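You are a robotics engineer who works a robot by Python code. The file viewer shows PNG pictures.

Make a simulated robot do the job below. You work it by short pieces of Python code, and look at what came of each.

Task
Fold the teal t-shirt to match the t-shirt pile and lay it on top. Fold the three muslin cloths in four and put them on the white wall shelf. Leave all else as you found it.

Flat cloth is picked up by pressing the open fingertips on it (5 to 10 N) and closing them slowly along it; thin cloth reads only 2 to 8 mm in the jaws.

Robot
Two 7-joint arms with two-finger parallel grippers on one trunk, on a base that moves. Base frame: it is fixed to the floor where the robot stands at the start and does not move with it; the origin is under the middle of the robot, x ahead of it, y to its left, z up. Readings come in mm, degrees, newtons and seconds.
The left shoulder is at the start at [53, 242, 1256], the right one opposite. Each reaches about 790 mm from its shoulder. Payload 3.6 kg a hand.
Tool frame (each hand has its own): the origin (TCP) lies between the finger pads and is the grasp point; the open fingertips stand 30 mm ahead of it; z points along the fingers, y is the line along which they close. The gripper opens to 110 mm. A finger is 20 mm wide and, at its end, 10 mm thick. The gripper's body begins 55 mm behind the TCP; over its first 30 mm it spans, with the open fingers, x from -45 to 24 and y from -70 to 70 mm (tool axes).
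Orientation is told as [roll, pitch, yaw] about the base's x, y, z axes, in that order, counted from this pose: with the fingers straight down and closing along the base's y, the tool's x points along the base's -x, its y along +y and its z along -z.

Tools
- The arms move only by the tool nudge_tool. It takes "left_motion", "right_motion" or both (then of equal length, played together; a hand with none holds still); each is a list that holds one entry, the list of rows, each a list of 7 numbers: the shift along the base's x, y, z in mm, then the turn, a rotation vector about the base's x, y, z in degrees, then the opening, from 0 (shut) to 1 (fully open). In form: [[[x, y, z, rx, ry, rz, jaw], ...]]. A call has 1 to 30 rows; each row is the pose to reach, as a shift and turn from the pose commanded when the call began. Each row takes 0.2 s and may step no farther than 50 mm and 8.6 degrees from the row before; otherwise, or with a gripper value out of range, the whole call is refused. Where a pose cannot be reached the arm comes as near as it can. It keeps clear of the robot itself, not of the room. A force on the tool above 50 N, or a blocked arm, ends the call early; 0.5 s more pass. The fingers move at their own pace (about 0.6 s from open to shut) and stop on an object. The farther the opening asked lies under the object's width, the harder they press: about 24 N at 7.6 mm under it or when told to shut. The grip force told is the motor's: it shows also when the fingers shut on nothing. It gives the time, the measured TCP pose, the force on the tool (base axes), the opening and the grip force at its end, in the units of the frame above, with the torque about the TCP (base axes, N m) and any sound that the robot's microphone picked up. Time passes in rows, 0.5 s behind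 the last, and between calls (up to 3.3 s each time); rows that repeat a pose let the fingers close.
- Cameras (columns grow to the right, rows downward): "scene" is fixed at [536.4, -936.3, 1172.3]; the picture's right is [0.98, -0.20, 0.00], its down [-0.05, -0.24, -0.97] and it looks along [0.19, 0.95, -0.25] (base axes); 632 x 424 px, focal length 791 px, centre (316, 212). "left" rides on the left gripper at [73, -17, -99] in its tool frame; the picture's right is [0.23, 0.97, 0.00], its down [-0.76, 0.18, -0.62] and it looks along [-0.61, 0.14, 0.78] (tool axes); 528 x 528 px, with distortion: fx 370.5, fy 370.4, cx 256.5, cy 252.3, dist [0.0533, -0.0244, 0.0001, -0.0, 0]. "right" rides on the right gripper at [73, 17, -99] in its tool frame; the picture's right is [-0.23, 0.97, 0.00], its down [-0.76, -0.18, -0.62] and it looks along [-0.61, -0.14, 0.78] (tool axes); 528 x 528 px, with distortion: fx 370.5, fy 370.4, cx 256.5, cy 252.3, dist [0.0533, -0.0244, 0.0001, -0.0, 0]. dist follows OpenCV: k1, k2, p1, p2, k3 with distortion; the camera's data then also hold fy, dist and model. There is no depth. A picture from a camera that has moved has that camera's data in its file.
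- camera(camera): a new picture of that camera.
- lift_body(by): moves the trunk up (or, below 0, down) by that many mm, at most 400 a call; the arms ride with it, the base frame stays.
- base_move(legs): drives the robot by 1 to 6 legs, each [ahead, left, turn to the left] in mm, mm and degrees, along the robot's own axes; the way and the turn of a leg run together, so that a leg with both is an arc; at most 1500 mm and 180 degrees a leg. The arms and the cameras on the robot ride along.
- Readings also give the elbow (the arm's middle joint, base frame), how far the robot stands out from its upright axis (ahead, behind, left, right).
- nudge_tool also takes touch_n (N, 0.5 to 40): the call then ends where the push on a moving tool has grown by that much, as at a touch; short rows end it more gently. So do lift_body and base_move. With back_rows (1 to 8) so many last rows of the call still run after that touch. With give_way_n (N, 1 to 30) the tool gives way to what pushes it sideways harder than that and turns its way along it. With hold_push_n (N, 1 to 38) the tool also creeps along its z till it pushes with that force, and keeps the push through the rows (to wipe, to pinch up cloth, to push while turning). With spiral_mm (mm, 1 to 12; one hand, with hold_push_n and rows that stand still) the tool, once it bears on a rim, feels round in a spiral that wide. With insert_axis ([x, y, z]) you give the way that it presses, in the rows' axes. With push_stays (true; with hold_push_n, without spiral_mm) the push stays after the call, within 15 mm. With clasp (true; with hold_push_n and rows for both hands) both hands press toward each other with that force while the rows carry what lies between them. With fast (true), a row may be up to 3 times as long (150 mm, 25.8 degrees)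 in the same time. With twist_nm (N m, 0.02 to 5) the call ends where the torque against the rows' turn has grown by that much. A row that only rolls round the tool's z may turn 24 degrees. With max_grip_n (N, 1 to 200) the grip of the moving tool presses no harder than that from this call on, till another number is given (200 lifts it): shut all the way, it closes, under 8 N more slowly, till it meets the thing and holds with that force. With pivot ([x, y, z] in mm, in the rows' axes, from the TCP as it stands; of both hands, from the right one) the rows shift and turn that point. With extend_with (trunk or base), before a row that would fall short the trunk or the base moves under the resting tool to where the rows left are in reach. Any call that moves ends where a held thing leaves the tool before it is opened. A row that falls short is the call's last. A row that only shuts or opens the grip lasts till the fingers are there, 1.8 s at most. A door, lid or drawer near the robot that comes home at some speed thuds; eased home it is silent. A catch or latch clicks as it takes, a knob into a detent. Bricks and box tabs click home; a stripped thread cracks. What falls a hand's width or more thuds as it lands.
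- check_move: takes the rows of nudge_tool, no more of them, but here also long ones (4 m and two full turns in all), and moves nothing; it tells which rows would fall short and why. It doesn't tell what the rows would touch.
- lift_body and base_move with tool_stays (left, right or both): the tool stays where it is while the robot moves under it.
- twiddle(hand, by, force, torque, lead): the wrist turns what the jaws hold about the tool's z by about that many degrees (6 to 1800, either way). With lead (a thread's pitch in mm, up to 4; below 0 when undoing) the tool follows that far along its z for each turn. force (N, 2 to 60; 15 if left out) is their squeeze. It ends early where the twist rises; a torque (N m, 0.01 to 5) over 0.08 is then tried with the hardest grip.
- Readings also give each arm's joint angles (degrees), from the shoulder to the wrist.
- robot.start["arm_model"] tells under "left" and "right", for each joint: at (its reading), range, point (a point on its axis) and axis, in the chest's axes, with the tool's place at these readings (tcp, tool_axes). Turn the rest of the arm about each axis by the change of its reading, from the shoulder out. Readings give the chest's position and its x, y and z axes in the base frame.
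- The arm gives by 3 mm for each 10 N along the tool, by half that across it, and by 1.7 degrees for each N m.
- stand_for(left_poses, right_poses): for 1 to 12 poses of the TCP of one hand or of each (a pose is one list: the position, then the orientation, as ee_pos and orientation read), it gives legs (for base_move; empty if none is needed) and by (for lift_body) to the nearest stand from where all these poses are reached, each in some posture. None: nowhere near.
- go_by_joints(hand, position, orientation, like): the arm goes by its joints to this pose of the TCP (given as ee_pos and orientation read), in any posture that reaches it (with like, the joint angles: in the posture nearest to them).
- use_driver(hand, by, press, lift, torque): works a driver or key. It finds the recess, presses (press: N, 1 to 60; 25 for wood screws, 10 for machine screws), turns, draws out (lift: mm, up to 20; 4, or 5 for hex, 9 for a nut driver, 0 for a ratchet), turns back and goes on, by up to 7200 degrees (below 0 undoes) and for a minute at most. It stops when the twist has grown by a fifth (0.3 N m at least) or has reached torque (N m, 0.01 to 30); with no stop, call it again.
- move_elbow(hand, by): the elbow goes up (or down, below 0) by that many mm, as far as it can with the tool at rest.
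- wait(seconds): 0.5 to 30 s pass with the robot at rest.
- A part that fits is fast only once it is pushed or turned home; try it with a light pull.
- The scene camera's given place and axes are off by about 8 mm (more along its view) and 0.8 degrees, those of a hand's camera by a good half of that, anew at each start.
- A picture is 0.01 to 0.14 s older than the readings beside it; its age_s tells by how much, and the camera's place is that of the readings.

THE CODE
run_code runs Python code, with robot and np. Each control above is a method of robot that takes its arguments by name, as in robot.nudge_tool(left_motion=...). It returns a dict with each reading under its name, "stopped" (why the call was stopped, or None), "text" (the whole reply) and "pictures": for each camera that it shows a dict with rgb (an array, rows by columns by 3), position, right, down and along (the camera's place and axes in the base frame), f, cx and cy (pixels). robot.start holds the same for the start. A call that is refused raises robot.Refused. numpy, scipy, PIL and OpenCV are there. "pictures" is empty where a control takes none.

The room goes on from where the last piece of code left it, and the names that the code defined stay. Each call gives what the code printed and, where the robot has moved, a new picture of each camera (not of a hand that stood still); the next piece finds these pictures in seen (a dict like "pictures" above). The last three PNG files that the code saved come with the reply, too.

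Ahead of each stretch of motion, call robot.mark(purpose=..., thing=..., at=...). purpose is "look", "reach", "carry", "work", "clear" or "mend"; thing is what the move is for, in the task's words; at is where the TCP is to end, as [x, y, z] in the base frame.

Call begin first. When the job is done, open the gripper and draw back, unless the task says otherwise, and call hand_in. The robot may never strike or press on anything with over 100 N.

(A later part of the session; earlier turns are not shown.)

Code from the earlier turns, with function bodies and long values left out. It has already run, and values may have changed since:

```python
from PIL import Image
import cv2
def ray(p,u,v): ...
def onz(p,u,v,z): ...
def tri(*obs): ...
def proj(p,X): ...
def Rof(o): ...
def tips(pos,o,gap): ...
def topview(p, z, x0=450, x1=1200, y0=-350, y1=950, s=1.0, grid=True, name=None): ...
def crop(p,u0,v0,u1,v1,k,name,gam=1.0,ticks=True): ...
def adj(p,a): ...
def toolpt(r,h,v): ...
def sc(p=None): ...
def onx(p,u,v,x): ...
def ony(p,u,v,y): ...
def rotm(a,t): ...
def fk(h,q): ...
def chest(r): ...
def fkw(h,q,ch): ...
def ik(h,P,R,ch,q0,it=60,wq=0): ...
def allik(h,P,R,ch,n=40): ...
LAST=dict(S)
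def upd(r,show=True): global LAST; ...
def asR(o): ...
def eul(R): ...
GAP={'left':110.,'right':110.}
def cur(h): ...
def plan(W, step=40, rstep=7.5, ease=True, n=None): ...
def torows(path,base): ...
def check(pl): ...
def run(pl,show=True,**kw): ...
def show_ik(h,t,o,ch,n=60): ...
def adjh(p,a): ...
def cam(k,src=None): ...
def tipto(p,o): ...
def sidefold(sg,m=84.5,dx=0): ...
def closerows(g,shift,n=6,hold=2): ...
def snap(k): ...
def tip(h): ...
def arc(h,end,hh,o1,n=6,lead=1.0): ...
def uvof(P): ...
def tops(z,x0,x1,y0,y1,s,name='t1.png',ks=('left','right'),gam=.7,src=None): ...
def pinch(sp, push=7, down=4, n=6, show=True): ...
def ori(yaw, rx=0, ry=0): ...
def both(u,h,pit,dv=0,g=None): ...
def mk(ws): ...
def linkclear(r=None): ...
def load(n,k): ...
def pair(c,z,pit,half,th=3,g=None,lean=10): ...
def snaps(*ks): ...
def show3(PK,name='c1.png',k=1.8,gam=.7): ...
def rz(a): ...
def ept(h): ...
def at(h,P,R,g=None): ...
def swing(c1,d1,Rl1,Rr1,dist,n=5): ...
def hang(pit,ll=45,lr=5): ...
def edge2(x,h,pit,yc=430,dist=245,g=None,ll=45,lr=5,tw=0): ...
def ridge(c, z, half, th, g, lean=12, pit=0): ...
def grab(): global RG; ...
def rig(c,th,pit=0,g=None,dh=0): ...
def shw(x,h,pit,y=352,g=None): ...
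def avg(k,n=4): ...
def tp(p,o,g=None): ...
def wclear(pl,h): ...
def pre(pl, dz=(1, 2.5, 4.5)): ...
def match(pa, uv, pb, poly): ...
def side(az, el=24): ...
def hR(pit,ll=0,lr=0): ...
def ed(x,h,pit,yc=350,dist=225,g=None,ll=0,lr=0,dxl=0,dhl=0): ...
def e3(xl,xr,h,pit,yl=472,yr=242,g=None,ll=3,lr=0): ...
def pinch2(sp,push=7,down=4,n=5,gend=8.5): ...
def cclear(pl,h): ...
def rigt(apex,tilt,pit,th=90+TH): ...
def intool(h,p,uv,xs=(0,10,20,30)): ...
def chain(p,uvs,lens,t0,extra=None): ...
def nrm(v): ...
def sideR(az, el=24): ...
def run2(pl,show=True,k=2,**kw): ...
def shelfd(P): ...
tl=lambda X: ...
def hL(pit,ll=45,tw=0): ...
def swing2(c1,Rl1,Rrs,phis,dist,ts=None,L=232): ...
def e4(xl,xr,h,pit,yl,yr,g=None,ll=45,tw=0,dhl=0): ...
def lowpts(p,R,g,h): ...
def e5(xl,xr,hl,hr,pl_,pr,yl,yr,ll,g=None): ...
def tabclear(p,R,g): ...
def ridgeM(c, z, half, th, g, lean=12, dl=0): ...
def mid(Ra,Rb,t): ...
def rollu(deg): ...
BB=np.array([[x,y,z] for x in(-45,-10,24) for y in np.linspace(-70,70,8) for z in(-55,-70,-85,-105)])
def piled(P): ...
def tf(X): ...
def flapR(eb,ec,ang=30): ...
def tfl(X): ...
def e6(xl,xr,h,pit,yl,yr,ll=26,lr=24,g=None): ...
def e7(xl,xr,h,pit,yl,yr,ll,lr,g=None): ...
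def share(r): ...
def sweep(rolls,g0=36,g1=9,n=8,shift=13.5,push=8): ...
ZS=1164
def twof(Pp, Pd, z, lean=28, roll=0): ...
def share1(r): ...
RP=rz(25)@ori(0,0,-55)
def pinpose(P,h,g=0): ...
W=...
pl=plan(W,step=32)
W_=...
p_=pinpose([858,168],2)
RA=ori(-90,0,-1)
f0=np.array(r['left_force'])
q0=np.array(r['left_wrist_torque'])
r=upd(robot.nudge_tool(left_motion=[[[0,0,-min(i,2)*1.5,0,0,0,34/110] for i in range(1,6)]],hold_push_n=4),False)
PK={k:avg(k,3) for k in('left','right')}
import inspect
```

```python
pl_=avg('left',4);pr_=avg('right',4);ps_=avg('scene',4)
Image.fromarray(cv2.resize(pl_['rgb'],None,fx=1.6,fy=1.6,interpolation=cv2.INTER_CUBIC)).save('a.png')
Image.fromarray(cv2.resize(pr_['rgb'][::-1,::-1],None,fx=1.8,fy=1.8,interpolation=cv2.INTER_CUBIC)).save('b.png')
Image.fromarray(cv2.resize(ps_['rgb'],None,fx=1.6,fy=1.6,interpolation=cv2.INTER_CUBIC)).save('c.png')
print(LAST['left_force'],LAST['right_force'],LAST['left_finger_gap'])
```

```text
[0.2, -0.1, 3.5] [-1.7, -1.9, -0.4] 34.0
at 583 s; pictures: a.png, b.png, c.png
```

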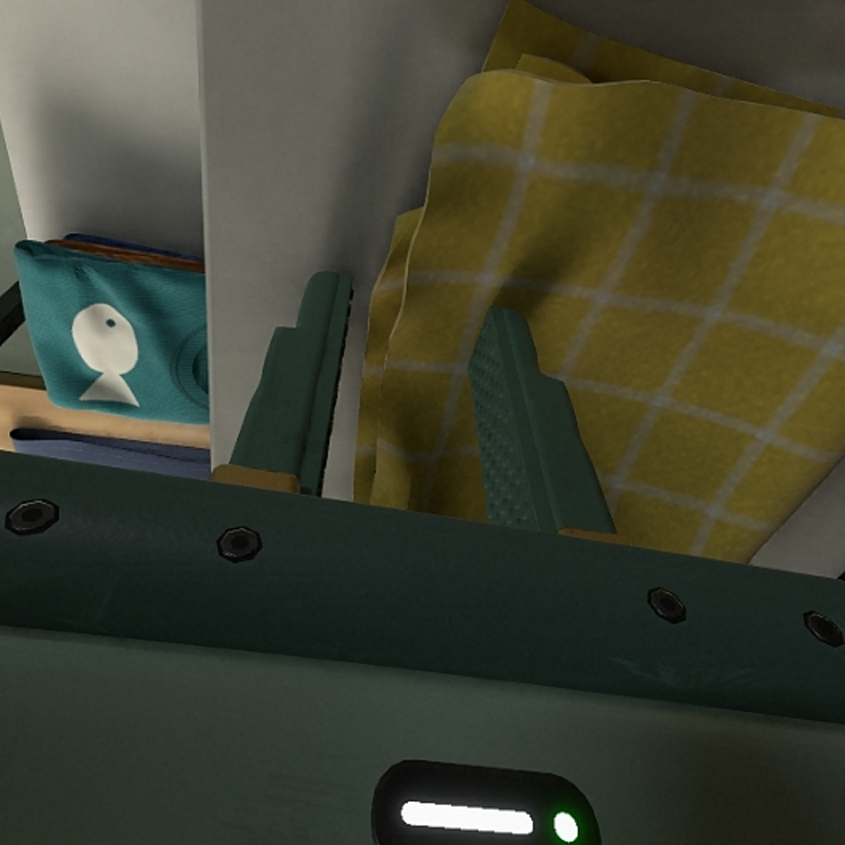

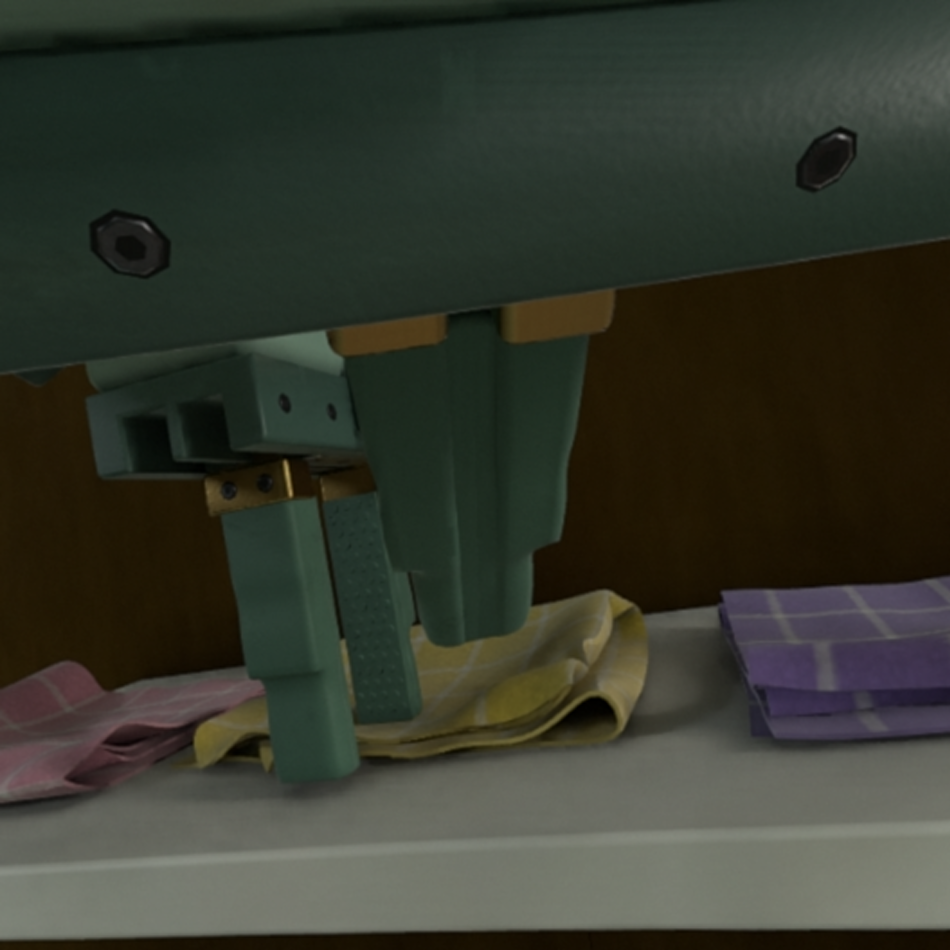

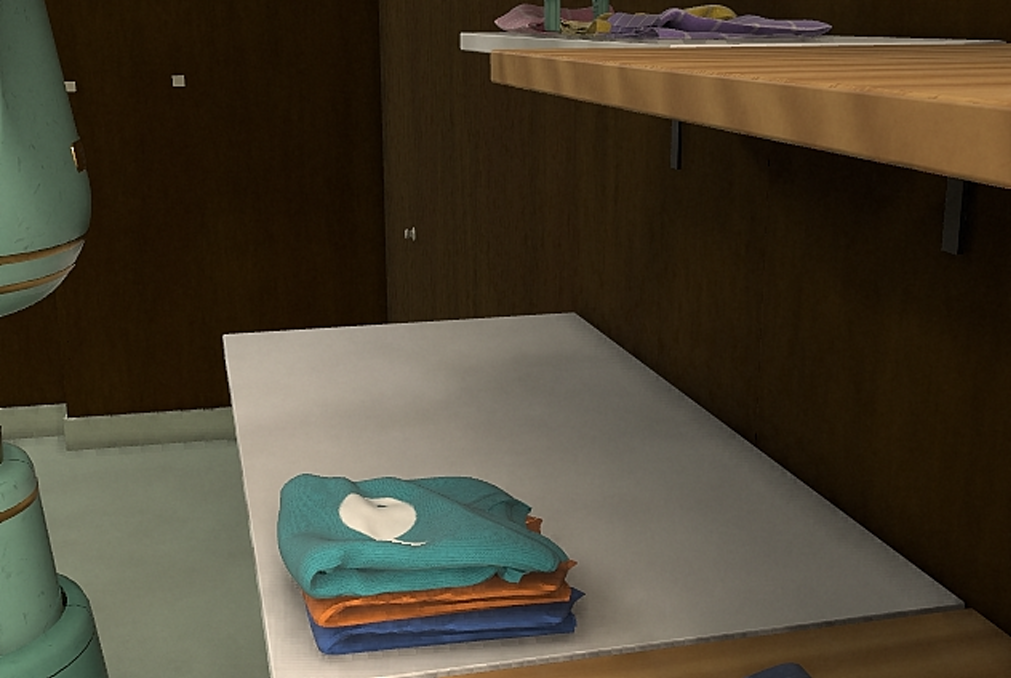

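```python
robot.mark(purpose='work',thing='yellow muslin cloth',at=[871,204,1196])
p0,Rc,_=cur('left');ws=[]
n=8
for i in range(1,n+1):
    f=i/n;ws.append((p0+[13*f,0,-.3],Rc,34+(9-34)*f))
r=upd(robot.nudge_tool(left_motion=[torows(ws,cur('left'))],hold_push_n=4));GAP['left']=9
pl_=avg('left',3);pr_=avg('right',3)
crop(pl_,140,0,460,340,3,'a.png',gam=.7)
q=dict(pr_);q['rgb']=pr_['rgb'][::-1,::-1]
crop(q,60,280,400,470,4,'b.png',gam=.7)
```

```text
t 585.1 stopped: None | base [279.1, 138.2, 0.4] chest [295.9, 134.6, 1344.7]
  left [870.2, 204.4, 1197.7] [0.8, 0.0, -90.2] F [-1.0, -0.3, 4.4] gap 10.2 4.4 elb [627.0, 361.0, 1348.0] q [92.0, 2.0, -76.0, 42.0, 120.0, -122.0, -9.0]
  right [781.9, 134.8, 1230.9] [-0.3, -54.5, 25.1] F [-1.8, -1.7, -0.5] gap 0.0 8.8 elb [611.1, -218.0, 1337.1] q [91.0, 26.0, -89.0, 116.0, 62.0, -84.0, 98.0]
  >> ["left joints allow a turn about the tool's z of: [170.0, -200.0]"]
at 585 s; pictures: scene, left, a.png, b.png
```

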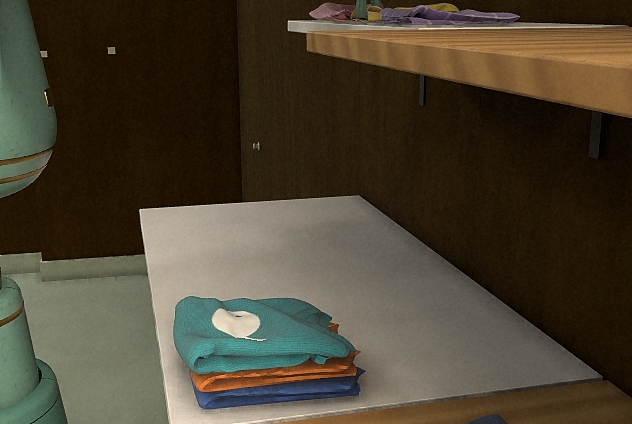

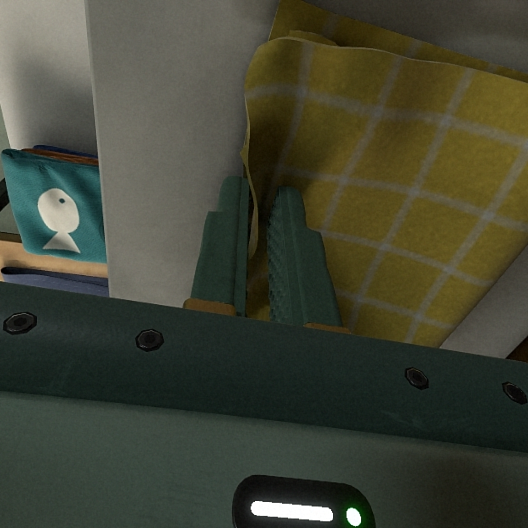

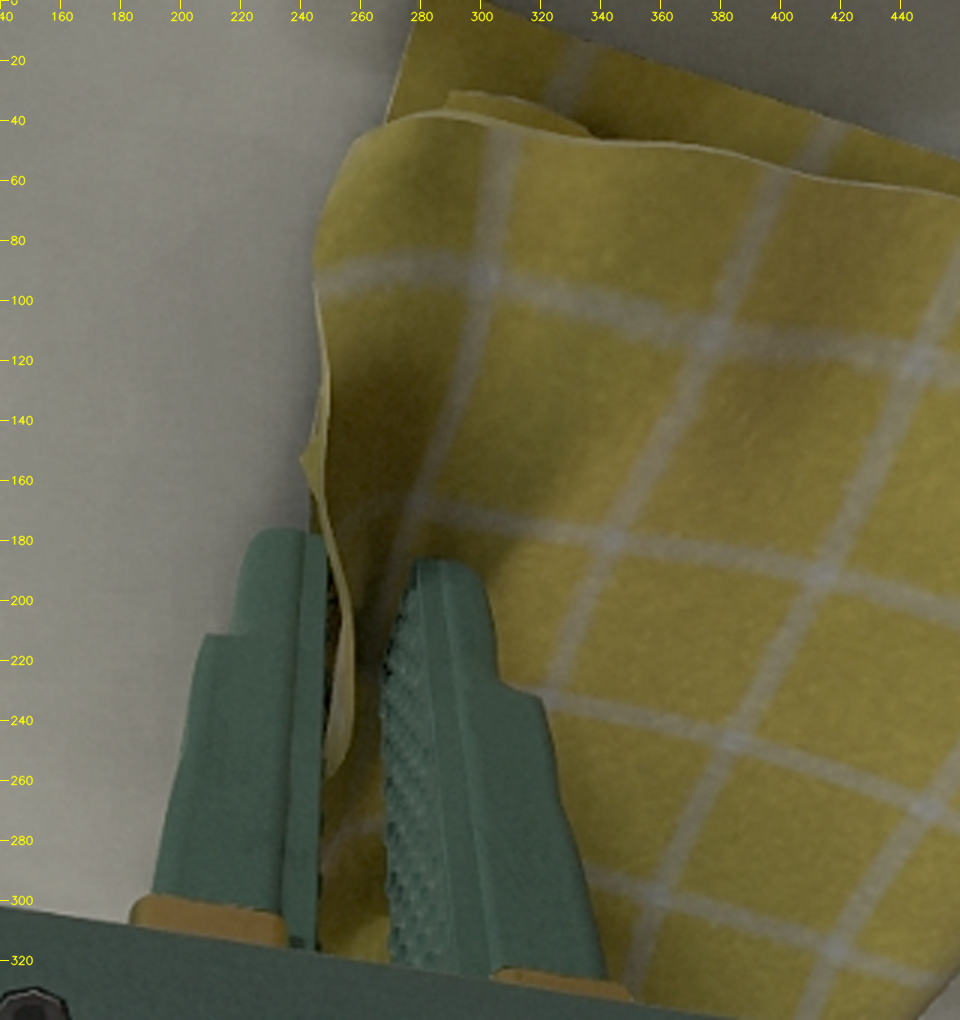

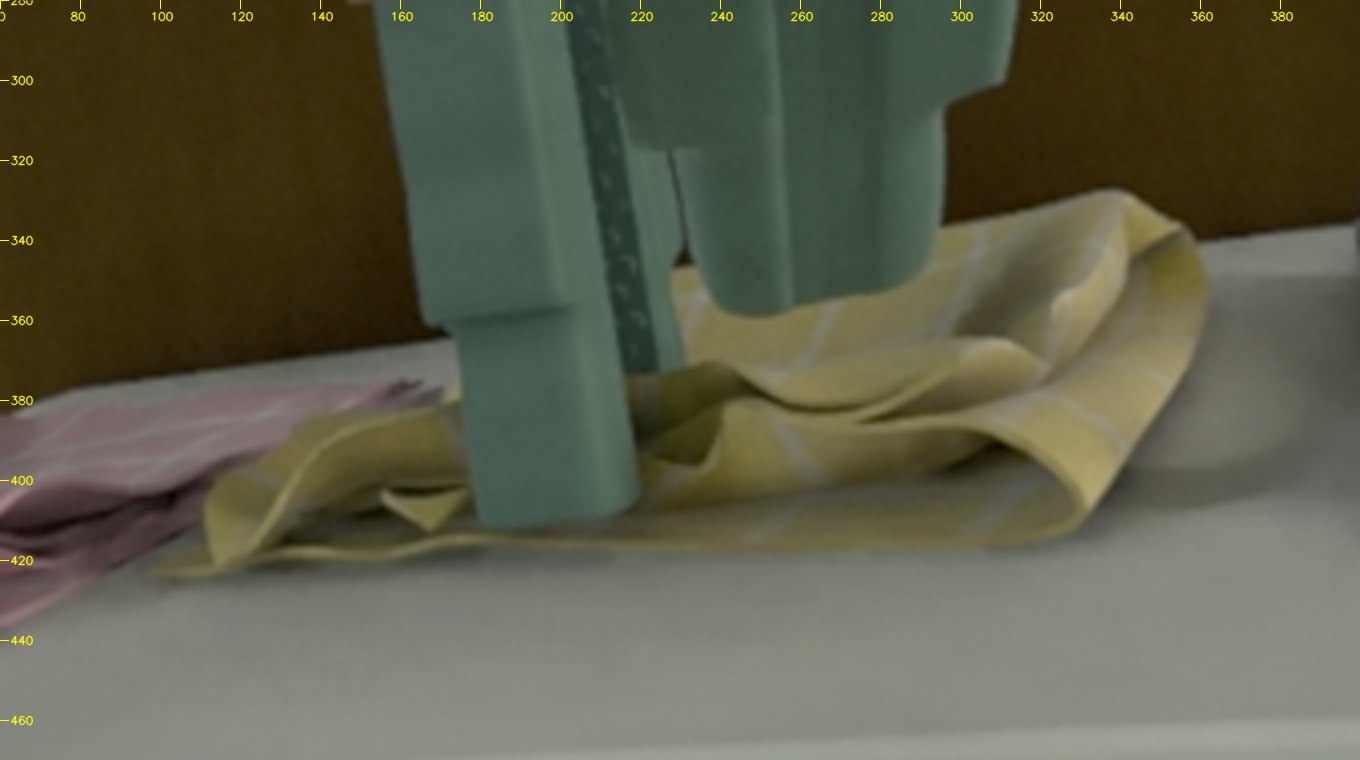

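```python
p0,Rc,_=cur('left')
ws=[(p0+[2,0,0.3],Rc,4),(p0+[4,0,0.5],Rc,0),(p0+[4,0,0.8],Rc,0),(p0+[4,0,1],Rc,0)]
r=upd(robot.nudge_tool(left_motion=[torows(ws,cur('left'))],max_grip_n=12));GAP['left']=0
pr_=avg('right',2)
q=dict(pr_);q['rgb']=pr_['rgb'][::-1,::-1]
crop(q,60,280,400,470,4,'a.png',gam=.7)
print(LAST['left_finger_gap'])
```

```text
t 585.9 stopped: None | base [279.1, 138.3, 0.4] chest [295.9, 134.8, 1344.8]
  left [874.8, 204.9, 1198.6] [0.9, 0.1, -90.2] F [-0.1, 0.8, 4.8] gap 4.5 13.7 elb [626.1, 352.9, 1349.9] q [92.0, 0.0, -75.0, 39.0, 120.0, -122.0, -12.0]
  right [781.8, 134.8, 1231.0] [-0.3, -54.5, 25.1] F [-1.9, -1.6, -0.5] gap 0.0 8.2 elb [611.1, -218.0, 1337.1] q [91.0, 26.0, -89.0, 116.0, 62.0, -84.0, 98.0]
  >> ["left joints allow a turn about the tool's z of: [160.0, -200.0]"]
4.5
at 586 s; pictures: scene, left, a.png
```

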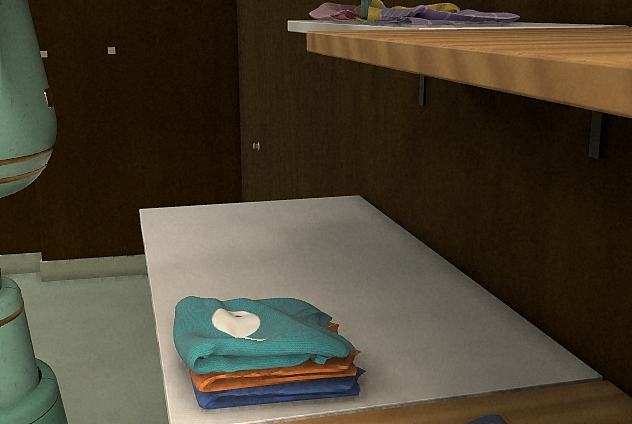

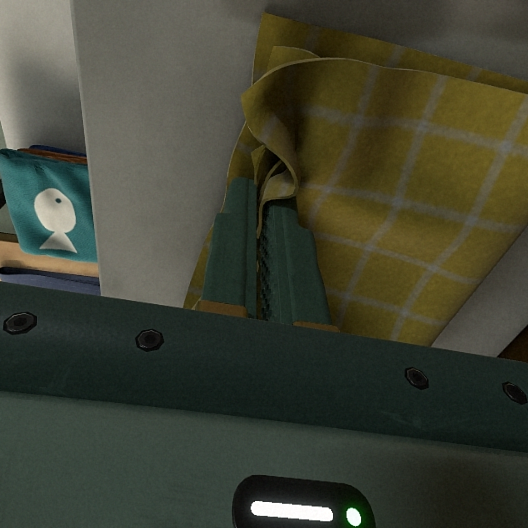

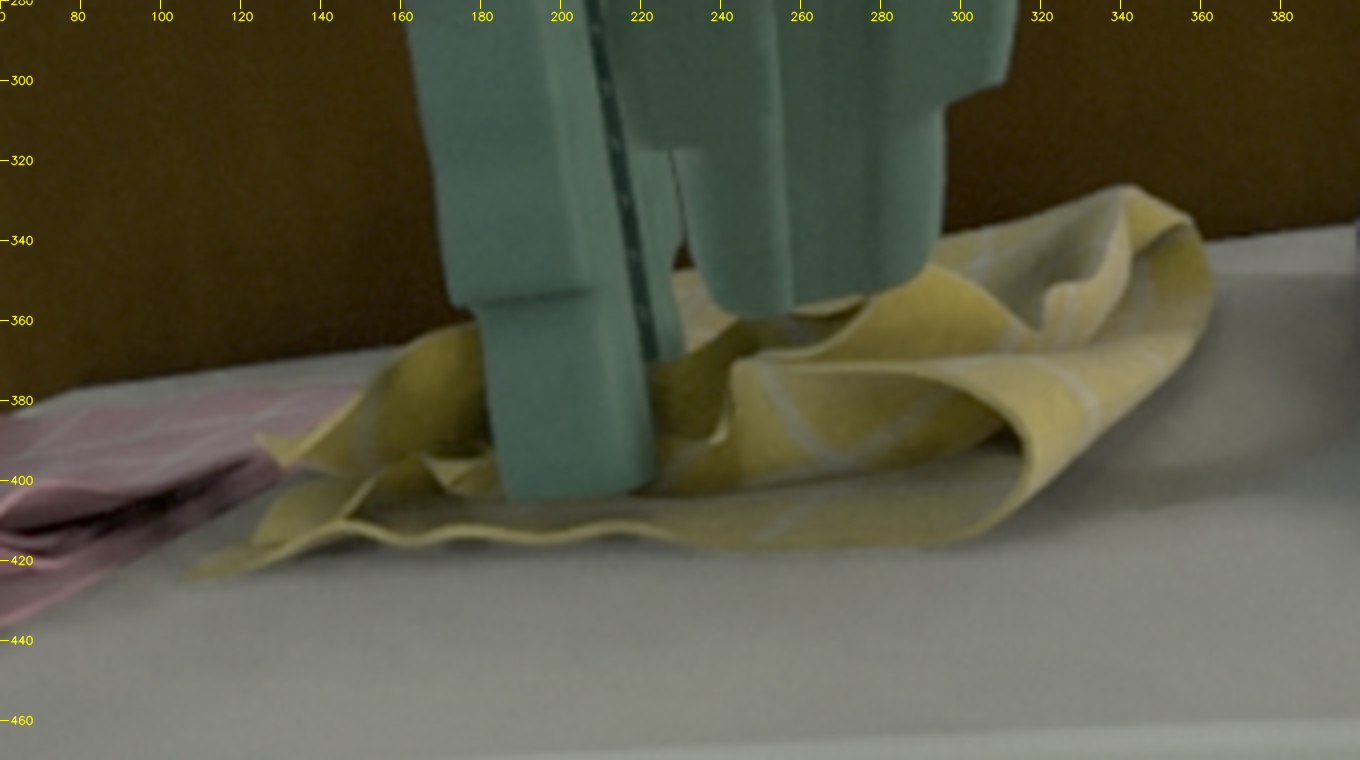

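```python
robot.mark(purpose='work',thing='yellow muslin cloth',at=[880,207,1228])
pl=plan({'left':[tp([880,207,ZS+34],RA,0)]},step=12)
r=run(pl)
pl_=avg('left',3);pr_=avg('right',3)
crop(pl_,140,0,460,340,3,'a.png',gam=.7)
q=dict(pr_);q['rgb']=pr_['rgb'][::-1,::-1]
crop(q,60,250,400,470,4,'b.png',gam=.7)
```

```text
t 587.1 stopped: None | base [279.1, 138.2, 0.4] chest [296.4, 134.4, 1344.6]
  left [879.7, 206.2, 1225.6] [0.7, -0.1, -90.2] F [0.3, -0.3, 0.0] gap 4.0 12.4 elb [624.0, 340.0, 1368.0] q [95.0, -2.0, -74.0, 33.0, 122.0, -125.0, -13.0]
  right [782.3, 134.5, 1230.9] [-0.3, -54.5, 25.1] F [-2.0, -1.8, -0.5] gap 0.0 8.8 elb [611.1, -218.0, 1337.1] q [91.0, 26.0, -89.0, 116.0, 62.0, -84.0, 98.0]
  >> ["left joints allow a turn about the tool's z of: [160.0, -190.0]"]
at 587 s; pictures: scene, left, a.png, b.png
```

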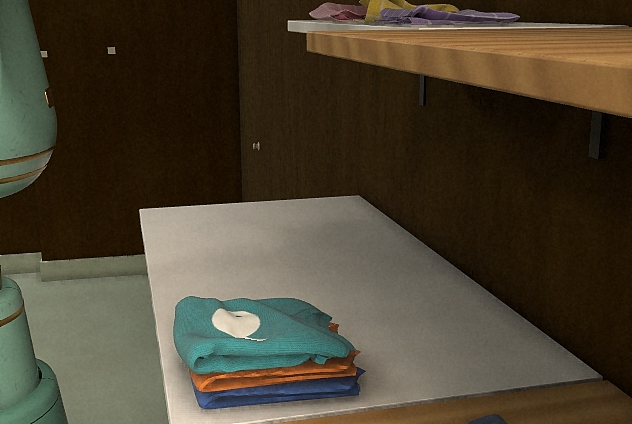

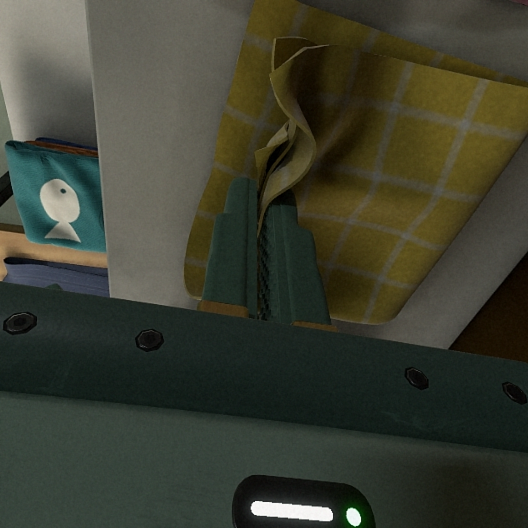

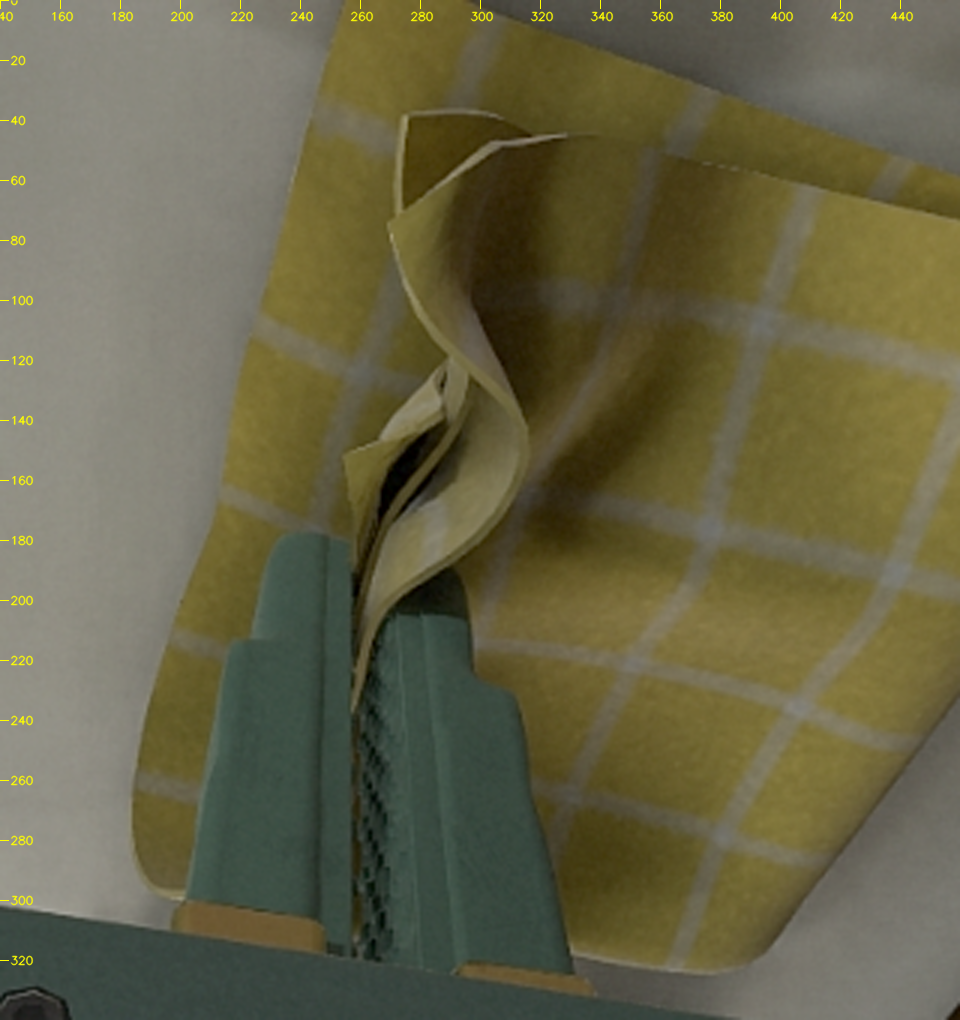

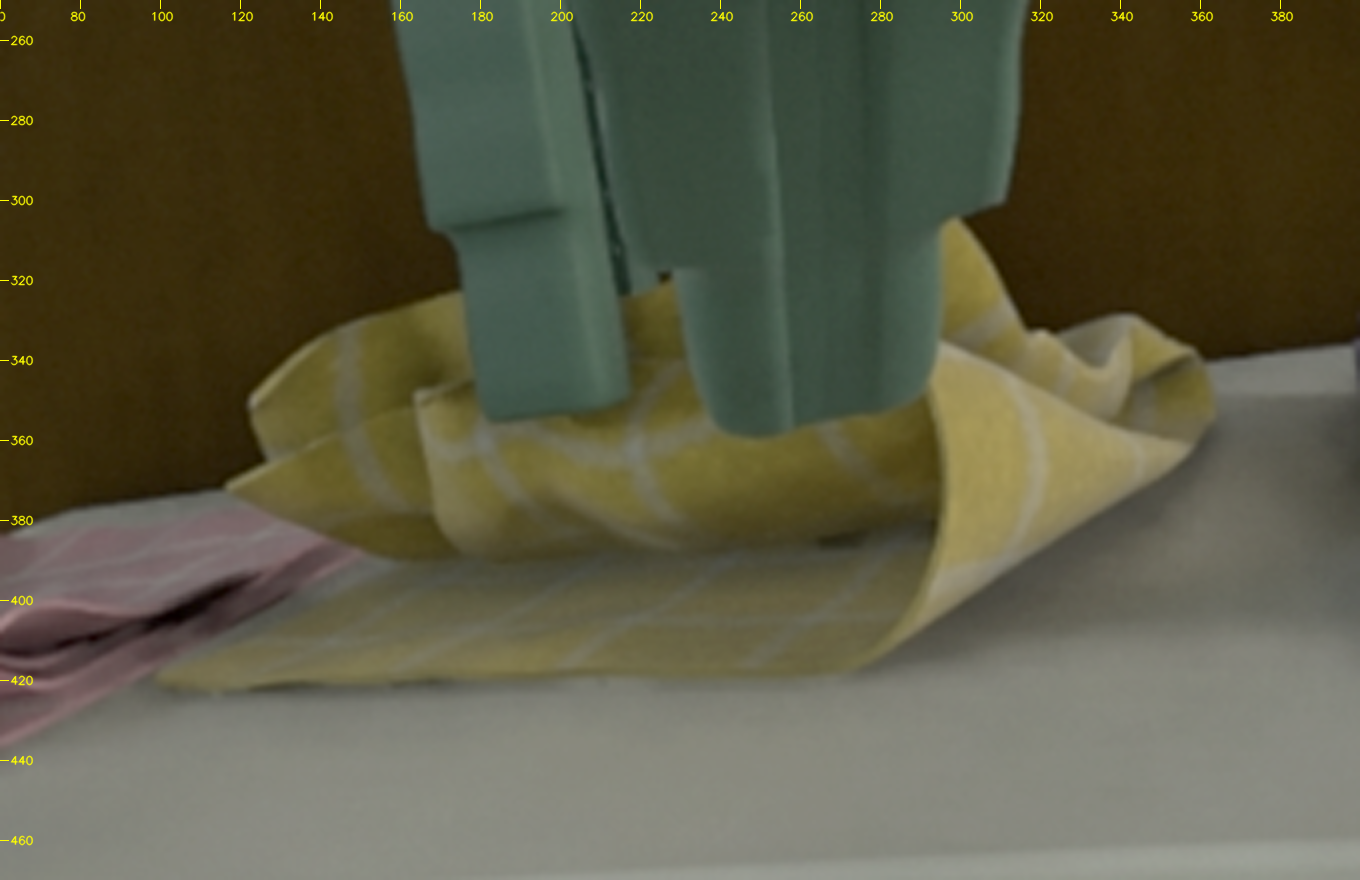

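```python
for uv in [(254,2),(240,52),(222,125),(213,168),(198,205),(186,250),(186,285),(200,299),(300,3),(458,58)]:
    print('L',uv,np.round(onz(pl_,*uv,ZS+1)))
for uv in [(99,420),(140,421),(200,420),(260,418),(277,416)]:
    print('R',uv,np.round(onz(pr_,528-uv[0],528-uv[1],ZS+1)))
# corners by triangulation
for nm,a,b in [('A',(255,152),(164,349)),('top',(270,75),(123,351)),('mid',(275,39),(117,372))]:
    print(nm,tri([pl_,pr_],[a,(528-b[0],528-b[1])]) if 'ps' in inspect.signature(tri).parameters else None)
```

```text
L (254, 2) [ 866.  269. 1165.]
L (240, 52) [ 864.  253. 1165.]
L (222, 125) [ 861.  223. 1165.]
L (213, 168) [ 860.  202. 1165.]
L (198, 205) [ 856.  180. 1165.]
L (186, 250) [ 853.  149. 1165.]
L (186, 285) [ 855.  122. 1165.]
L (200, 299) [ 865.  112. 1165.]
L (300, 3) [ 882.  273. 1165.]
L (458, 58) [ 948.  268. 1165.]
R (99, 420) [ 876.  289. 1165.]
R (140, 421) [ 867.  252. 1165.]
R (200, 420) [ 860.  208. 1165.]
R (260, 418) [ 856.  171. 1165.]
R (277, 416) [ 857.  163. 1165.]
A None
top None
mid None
at 587 s; pictures: none, as the robot has not moved
```

```python
for nm,a,b in [('A',(255,152),(164,349)),('top',(270,75),(123,351)),('mid',(275,39),(117,372)),('B',(256,-3),(99,420))]:
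    print(nm,tri((pl_,*a),(pr_,528-b[0],528-b[1])))
print(tip('left'),tip('right'))
W={'right':[pinpose([835,160],18),pinpose([864,176],9)]}
pl=plan(W,step=25);check(pl)
# clearances between the hands
```

```text
A (array([ 873.6,  231.7, 1204.6]), [0.8, 0.8])
top (array([ 872. ,  258.1, 1207.4]), [1.8, 1.8])
mid (array([ 872.4,  265.3, 1194.9]), [1.5, 1.5])
B (array([ 864. ,  273.4, 1169.7]), [3.0, 3.0])
[ 880.06632504  206.14636502 1195.6022846 ] [ 804.48345798  144.71803221 1213.47915013]
5 rows: every row is in reach
at 587 s; pictures: scene
```

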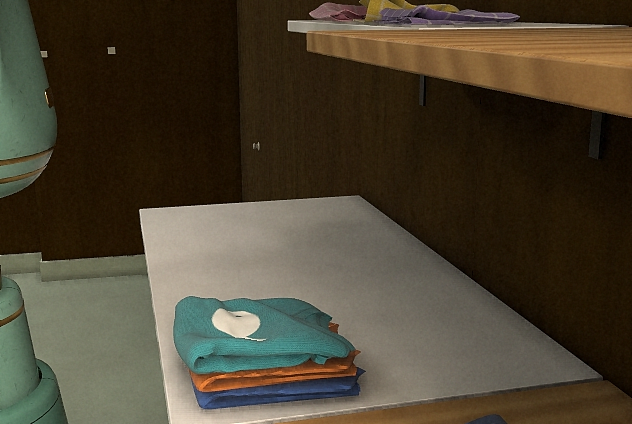

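```python
robot.mark(purpose='work',thing='yellow muslin cloth',at=[float(v) for v in np.round(pinpose([865,181],1)[0])])
W={'right':[pinpose([838,164],19),pinpose([863,180],8),pinpose([865,181],1)]}
pl=plan(W,step=20);print(check(pl))
r=run(pl)
pl_=avg('left',3);pr_=avg('right',3)
crop(pl_,140,0,460,340,3,'a.png',gam=.7)
```

```text
6 rows: every row is in reach
True
t 588.7 stopped: None | base [279.1, 138.2, 0.4] chest [295.4, 134.1, 1344.6]
  left [878.9, 206.1, 1226.1] [0.8, 0.0, -90.2] F [0.0, -0.2, 0.2] gap 4.0 12.1 elb [624.0, 340.1, 1367.0] q [95.0, -2.0, -74.0, 33.0, 122.0, -125.0, -13.0]
  right [846.9, 173.5, 1193.0] [0.0, -55.6, 24.8] F [-3.1, -3.3, 6.8] gap 0.0 8.3 elb [623.0, -169.0, 1313.2] q [87.0, 17.0, -91.0, 96.0, 53.0, -71.0, 89.0]
  >> ["right joints allow a turn about the tool's z of: [130.0, -310.0]"]
at 589 s; pictures: scene, right, a.png
```

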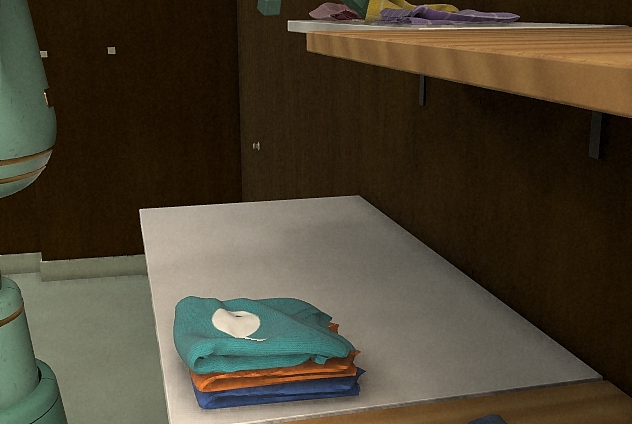

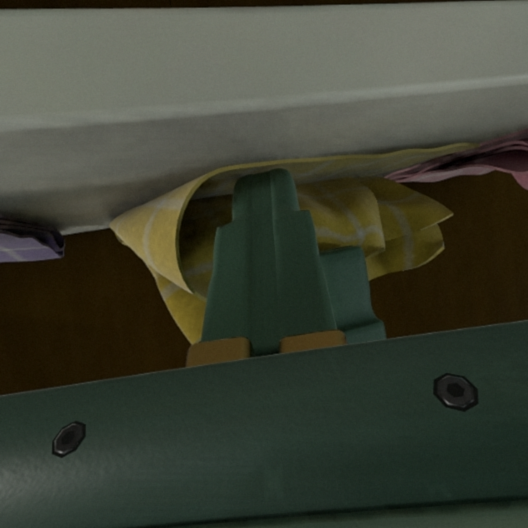

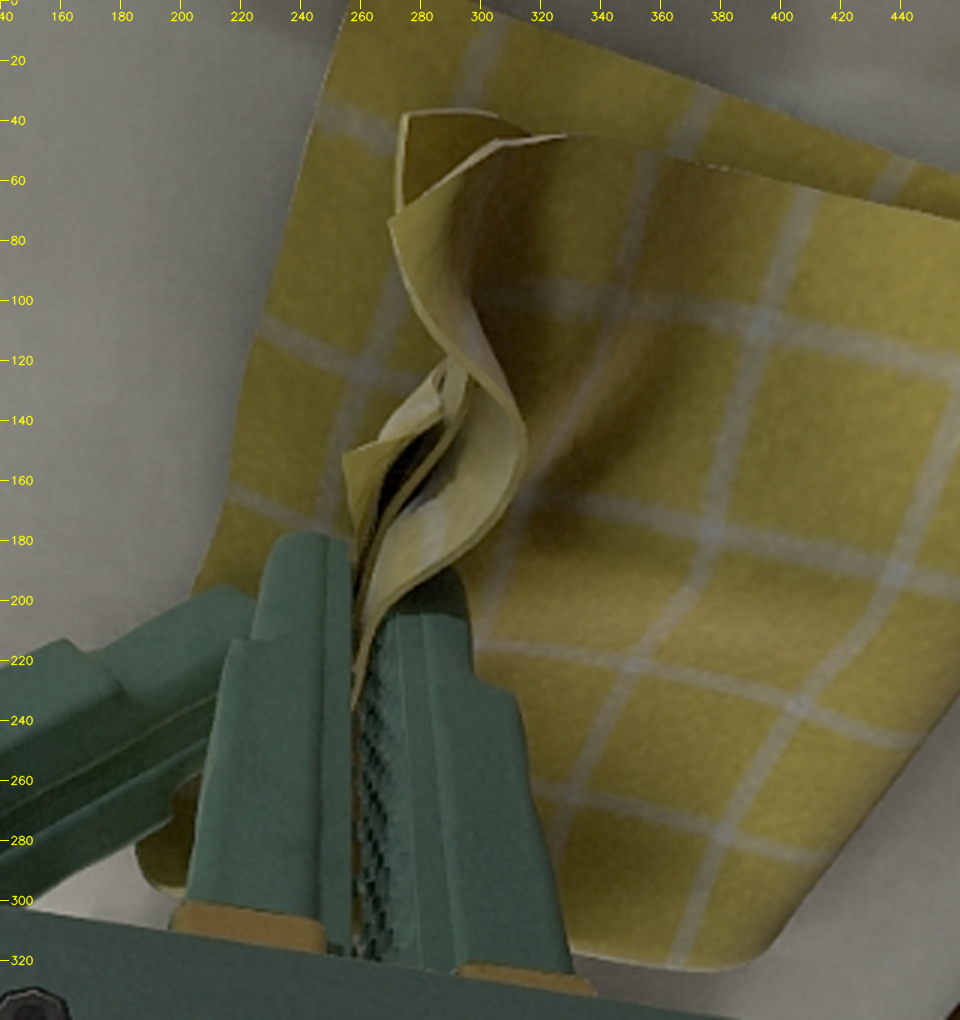

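```python
robot.mark(purpose='work',thing='yellow muslin cloth',at=[882,230,1222])
RB=ori(-98,0,-1)
W={'left':[tp([882,230,ZS+28],RB,0)]}
pl=plan(W,step=10);print(check(pl))
r=run(pl)
pl_=avg('left',3);pr_=avg('right',3)
crop(pl_,140,0,528,340,3,'a.png',gam=.7)
q=dict(pr_);q['rgb']=pr_['rgb'][::-1,::-1]
crop(q,0,170,480,420,3,'b.png',gam=.7)
```

```text
4 rows: every row is in reach
True
t 590.0 stopped: None | base [279.1, 138.2, 0.4] chest [295.7, 134.2, 1344.5]
  left [882.2, 230.7, 1222.3] [0.9, 0.1, -97.8] F [0.4, -0.4, 0.3] gap 4.0 12.1 elb [626.0, 363.0, 1360.9] q [94.0, 2.0, -73.0, 37.0, 121.0, -126.0, -20.0]
  right [846.8, 173.4, 1192.9] [0.0, -55.7, 24.8] F [-2.3, -2.4, 7.1] gap 0.0 8.1 elb [623.1, -170.0, 1311.9] q [87.0, 17.0, -91.0, 96.0, 53.0, -71.0, 89.0]
  >> ["left joints allow a turn about the tool's z of: [150.0, -200.0]"]
at 590 s; pictures: scene, left, a.png, b.png
```

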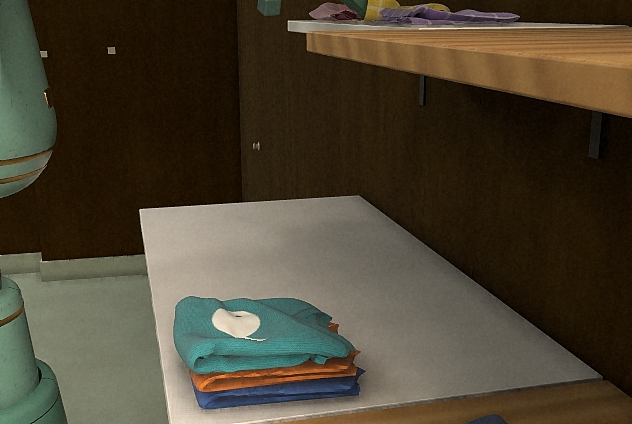

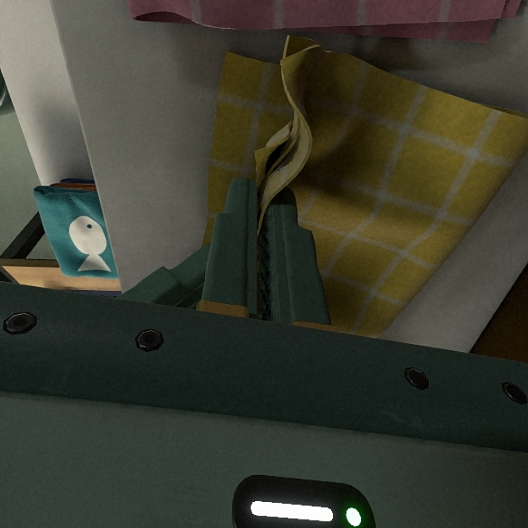

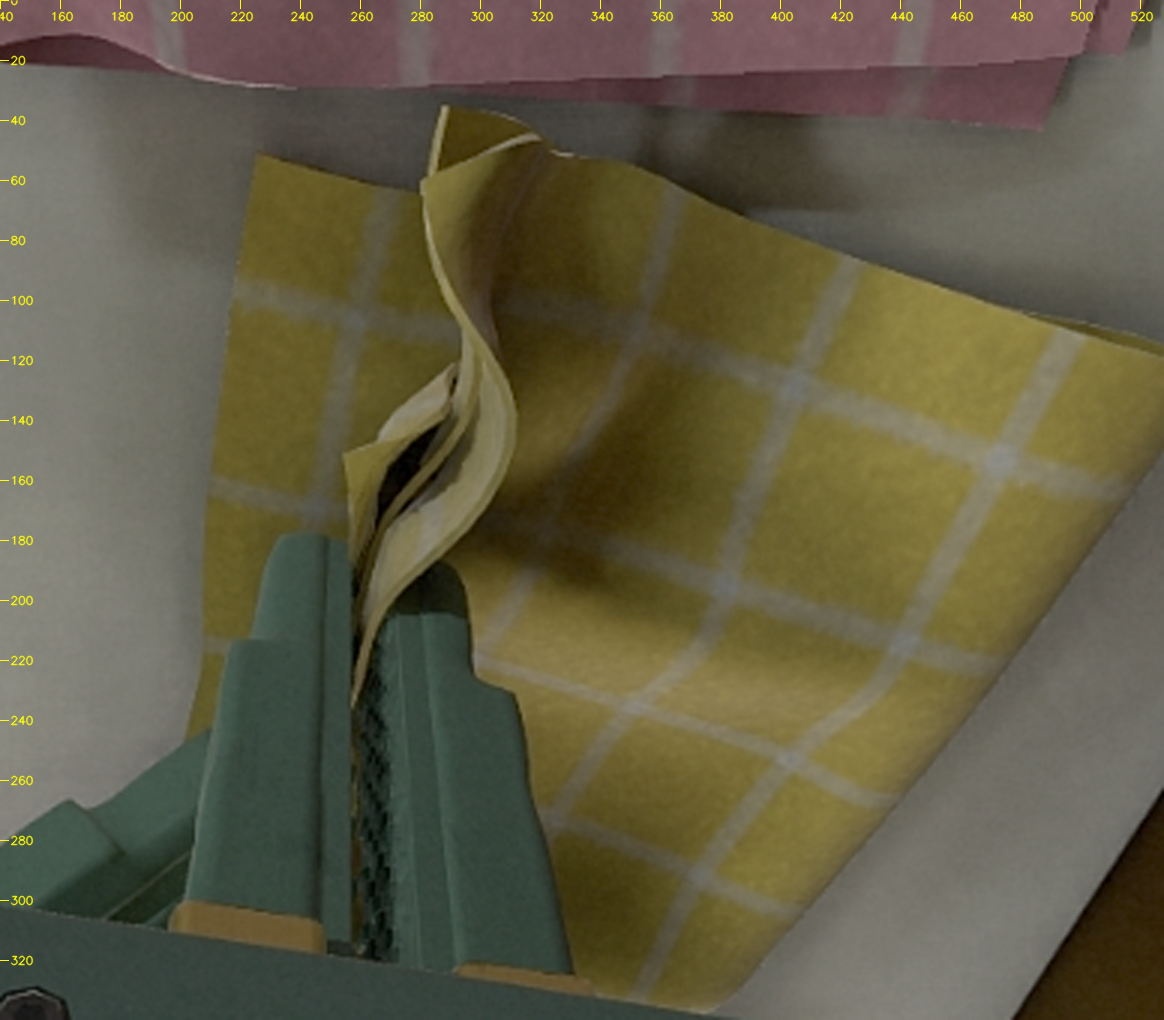

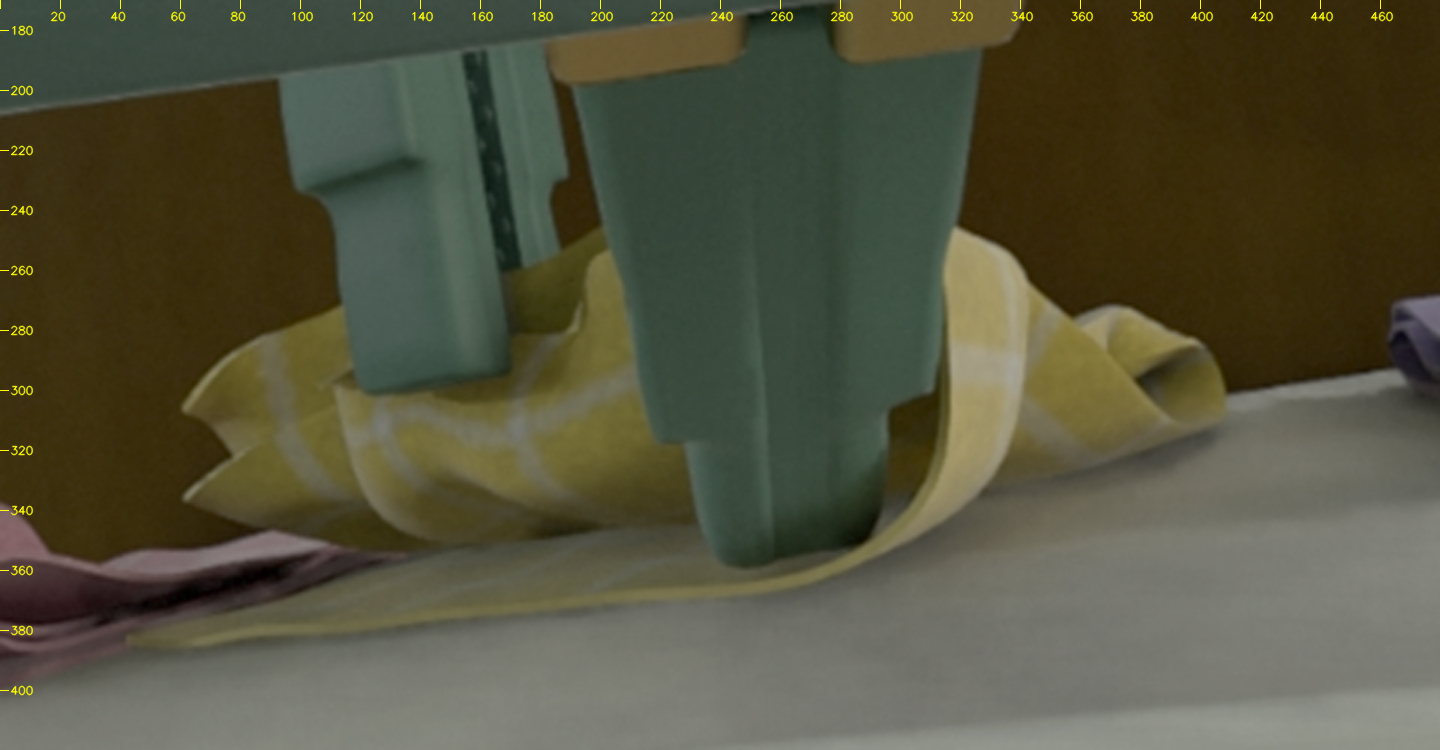

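```python
for nm,a,b in [('A',(255,152),(107,298)),('top',(281,60),(61,306)),('mid',(288,36),(61,336)),('B',(226,52),(42,383))]:
    print(nm,tri((pl_,*a),(pr_,528-b[0],528-b[1])))
print('B',onz(pl_,226,52,ZS+1).round())
for uv in [(140,21),(200,26),(240,29),(360,35),(487,43),(528,118),(380,336),(440,265)]:
    print(uv,onz(pl_,*uv,ZS+(2 if uv[1]<100 else 8)).round())
topview(pl_,ZS+3,800,1040,100,340,4,name='a.png');
```

```text
A (array([ 879.9,  256.3, 1200.3]), [0.7, 0.7])
top (array([ 884.9,  286.3, 1201.5]), [1.2, 1.2])
mid (array([ 887.3,  290.7, 1187.4]), [1.5, 1.5])
B (array([ 866.5,  281.2, 1169.2]), [1.9, 1.9])
B [ 868.  279. 1165.]
(140, 21) [ 837.  287. 1166.]
(200, 26) [ 858.  287. 1166.]
(240, 29) [ 873.  287. 1166.]
(360, 35) [ 917.  289. 1166.]
(487, 43) [ 966.  289. 1166.]
(528, 118) [ 992.  265. 1172.]
(380, 336) [ 972.  124. 1172.]
(440, 265) [ 987.  186. 1172.]
at 590 s; pictures: a.png
```

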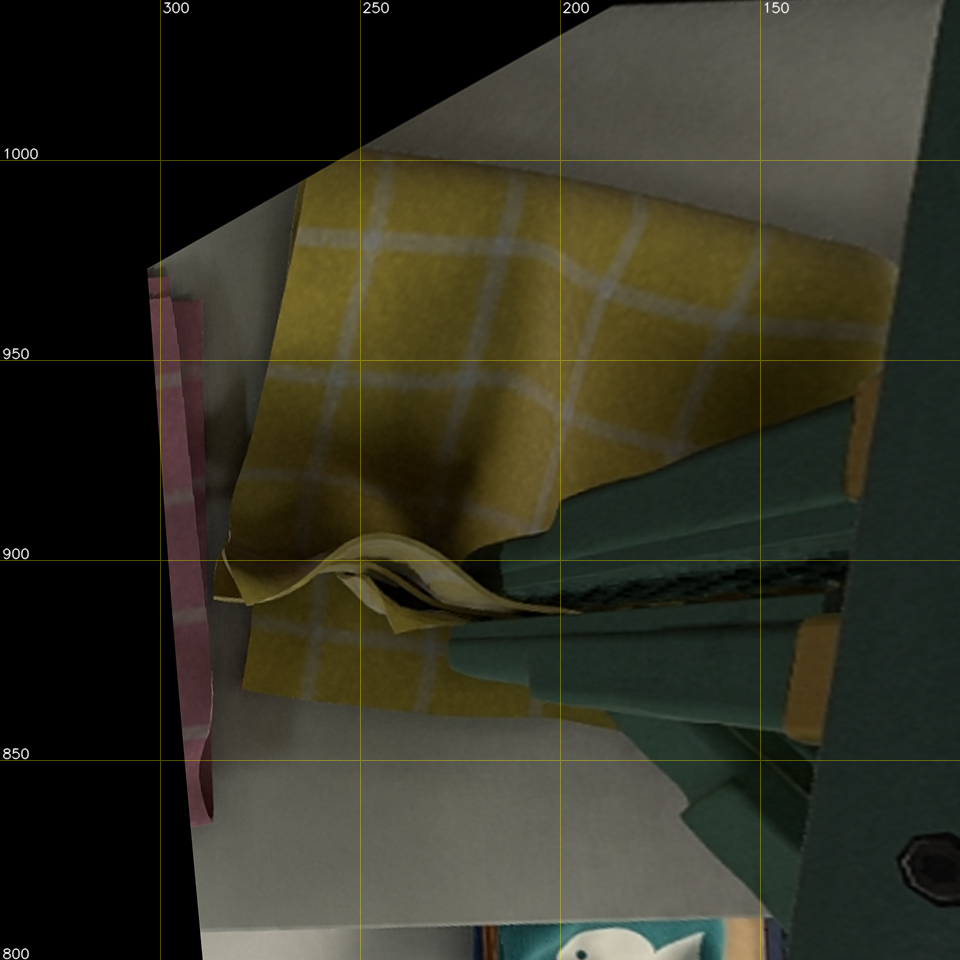

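```python
robot.mark(purpose='work',thing='yellow muslin cloth',at=[875,227,1202])
W={'right':[pinpose([858,182],7),pinpose([835,180],13),pinpose([795,160],36)],
   'left':[tp([882,230,ZS+28],RB,0),tp([881,229,ZS+24],RB,0),tp([875,227,ZS+8],RB,0)]}
pl=plan(W,step=16);print(check(pl))
r=run(pl)
pl_=avg('left',3);pr_=avg('right',3)
crop(pl_,140,0,528,340,3,'a.png',gam=.7)
q=dict(pr_);q['rgb']=pr_['rgb'][::-1,::-1]
crop(q,60,250,440,480,4,'b.png',gam=.7)
```

```text
7 rows: every row is in reach
True
t 591.8 stopped: None | base [279.1, 138.3, 0.4] chest [296.4, 134.7, 1343.9]
  left [874.3, 225.9, 1203.0] [1.3, 0.1, -97.8] F [-0.5, 0.1, 3.7] gap 4.2 13.5 elb [626.9, 377.8, 1346.1] q [92.0, 5.0, -73.0, 44.0, 120.0, -124.0, -17.0]
  right [777.5, 151.4, 1221.0] [0.2, -54.5, 25.1] F [-1.7, -1.7, -0.5] gap 0.0 8.7 elb [616.1, -204.2, 1331.0] q [90.0, 24.0, -90.0, 115.0, 60.0, -84.0, 100.0]
  >> ["left joints allow a turn about the tool's z of: [160.0, -200.0]", "right joints allow a turn about the tool's z of: [120.0, -320.0]"]
at 592 s; pictures: scene, right, left, a.png, b.png
```

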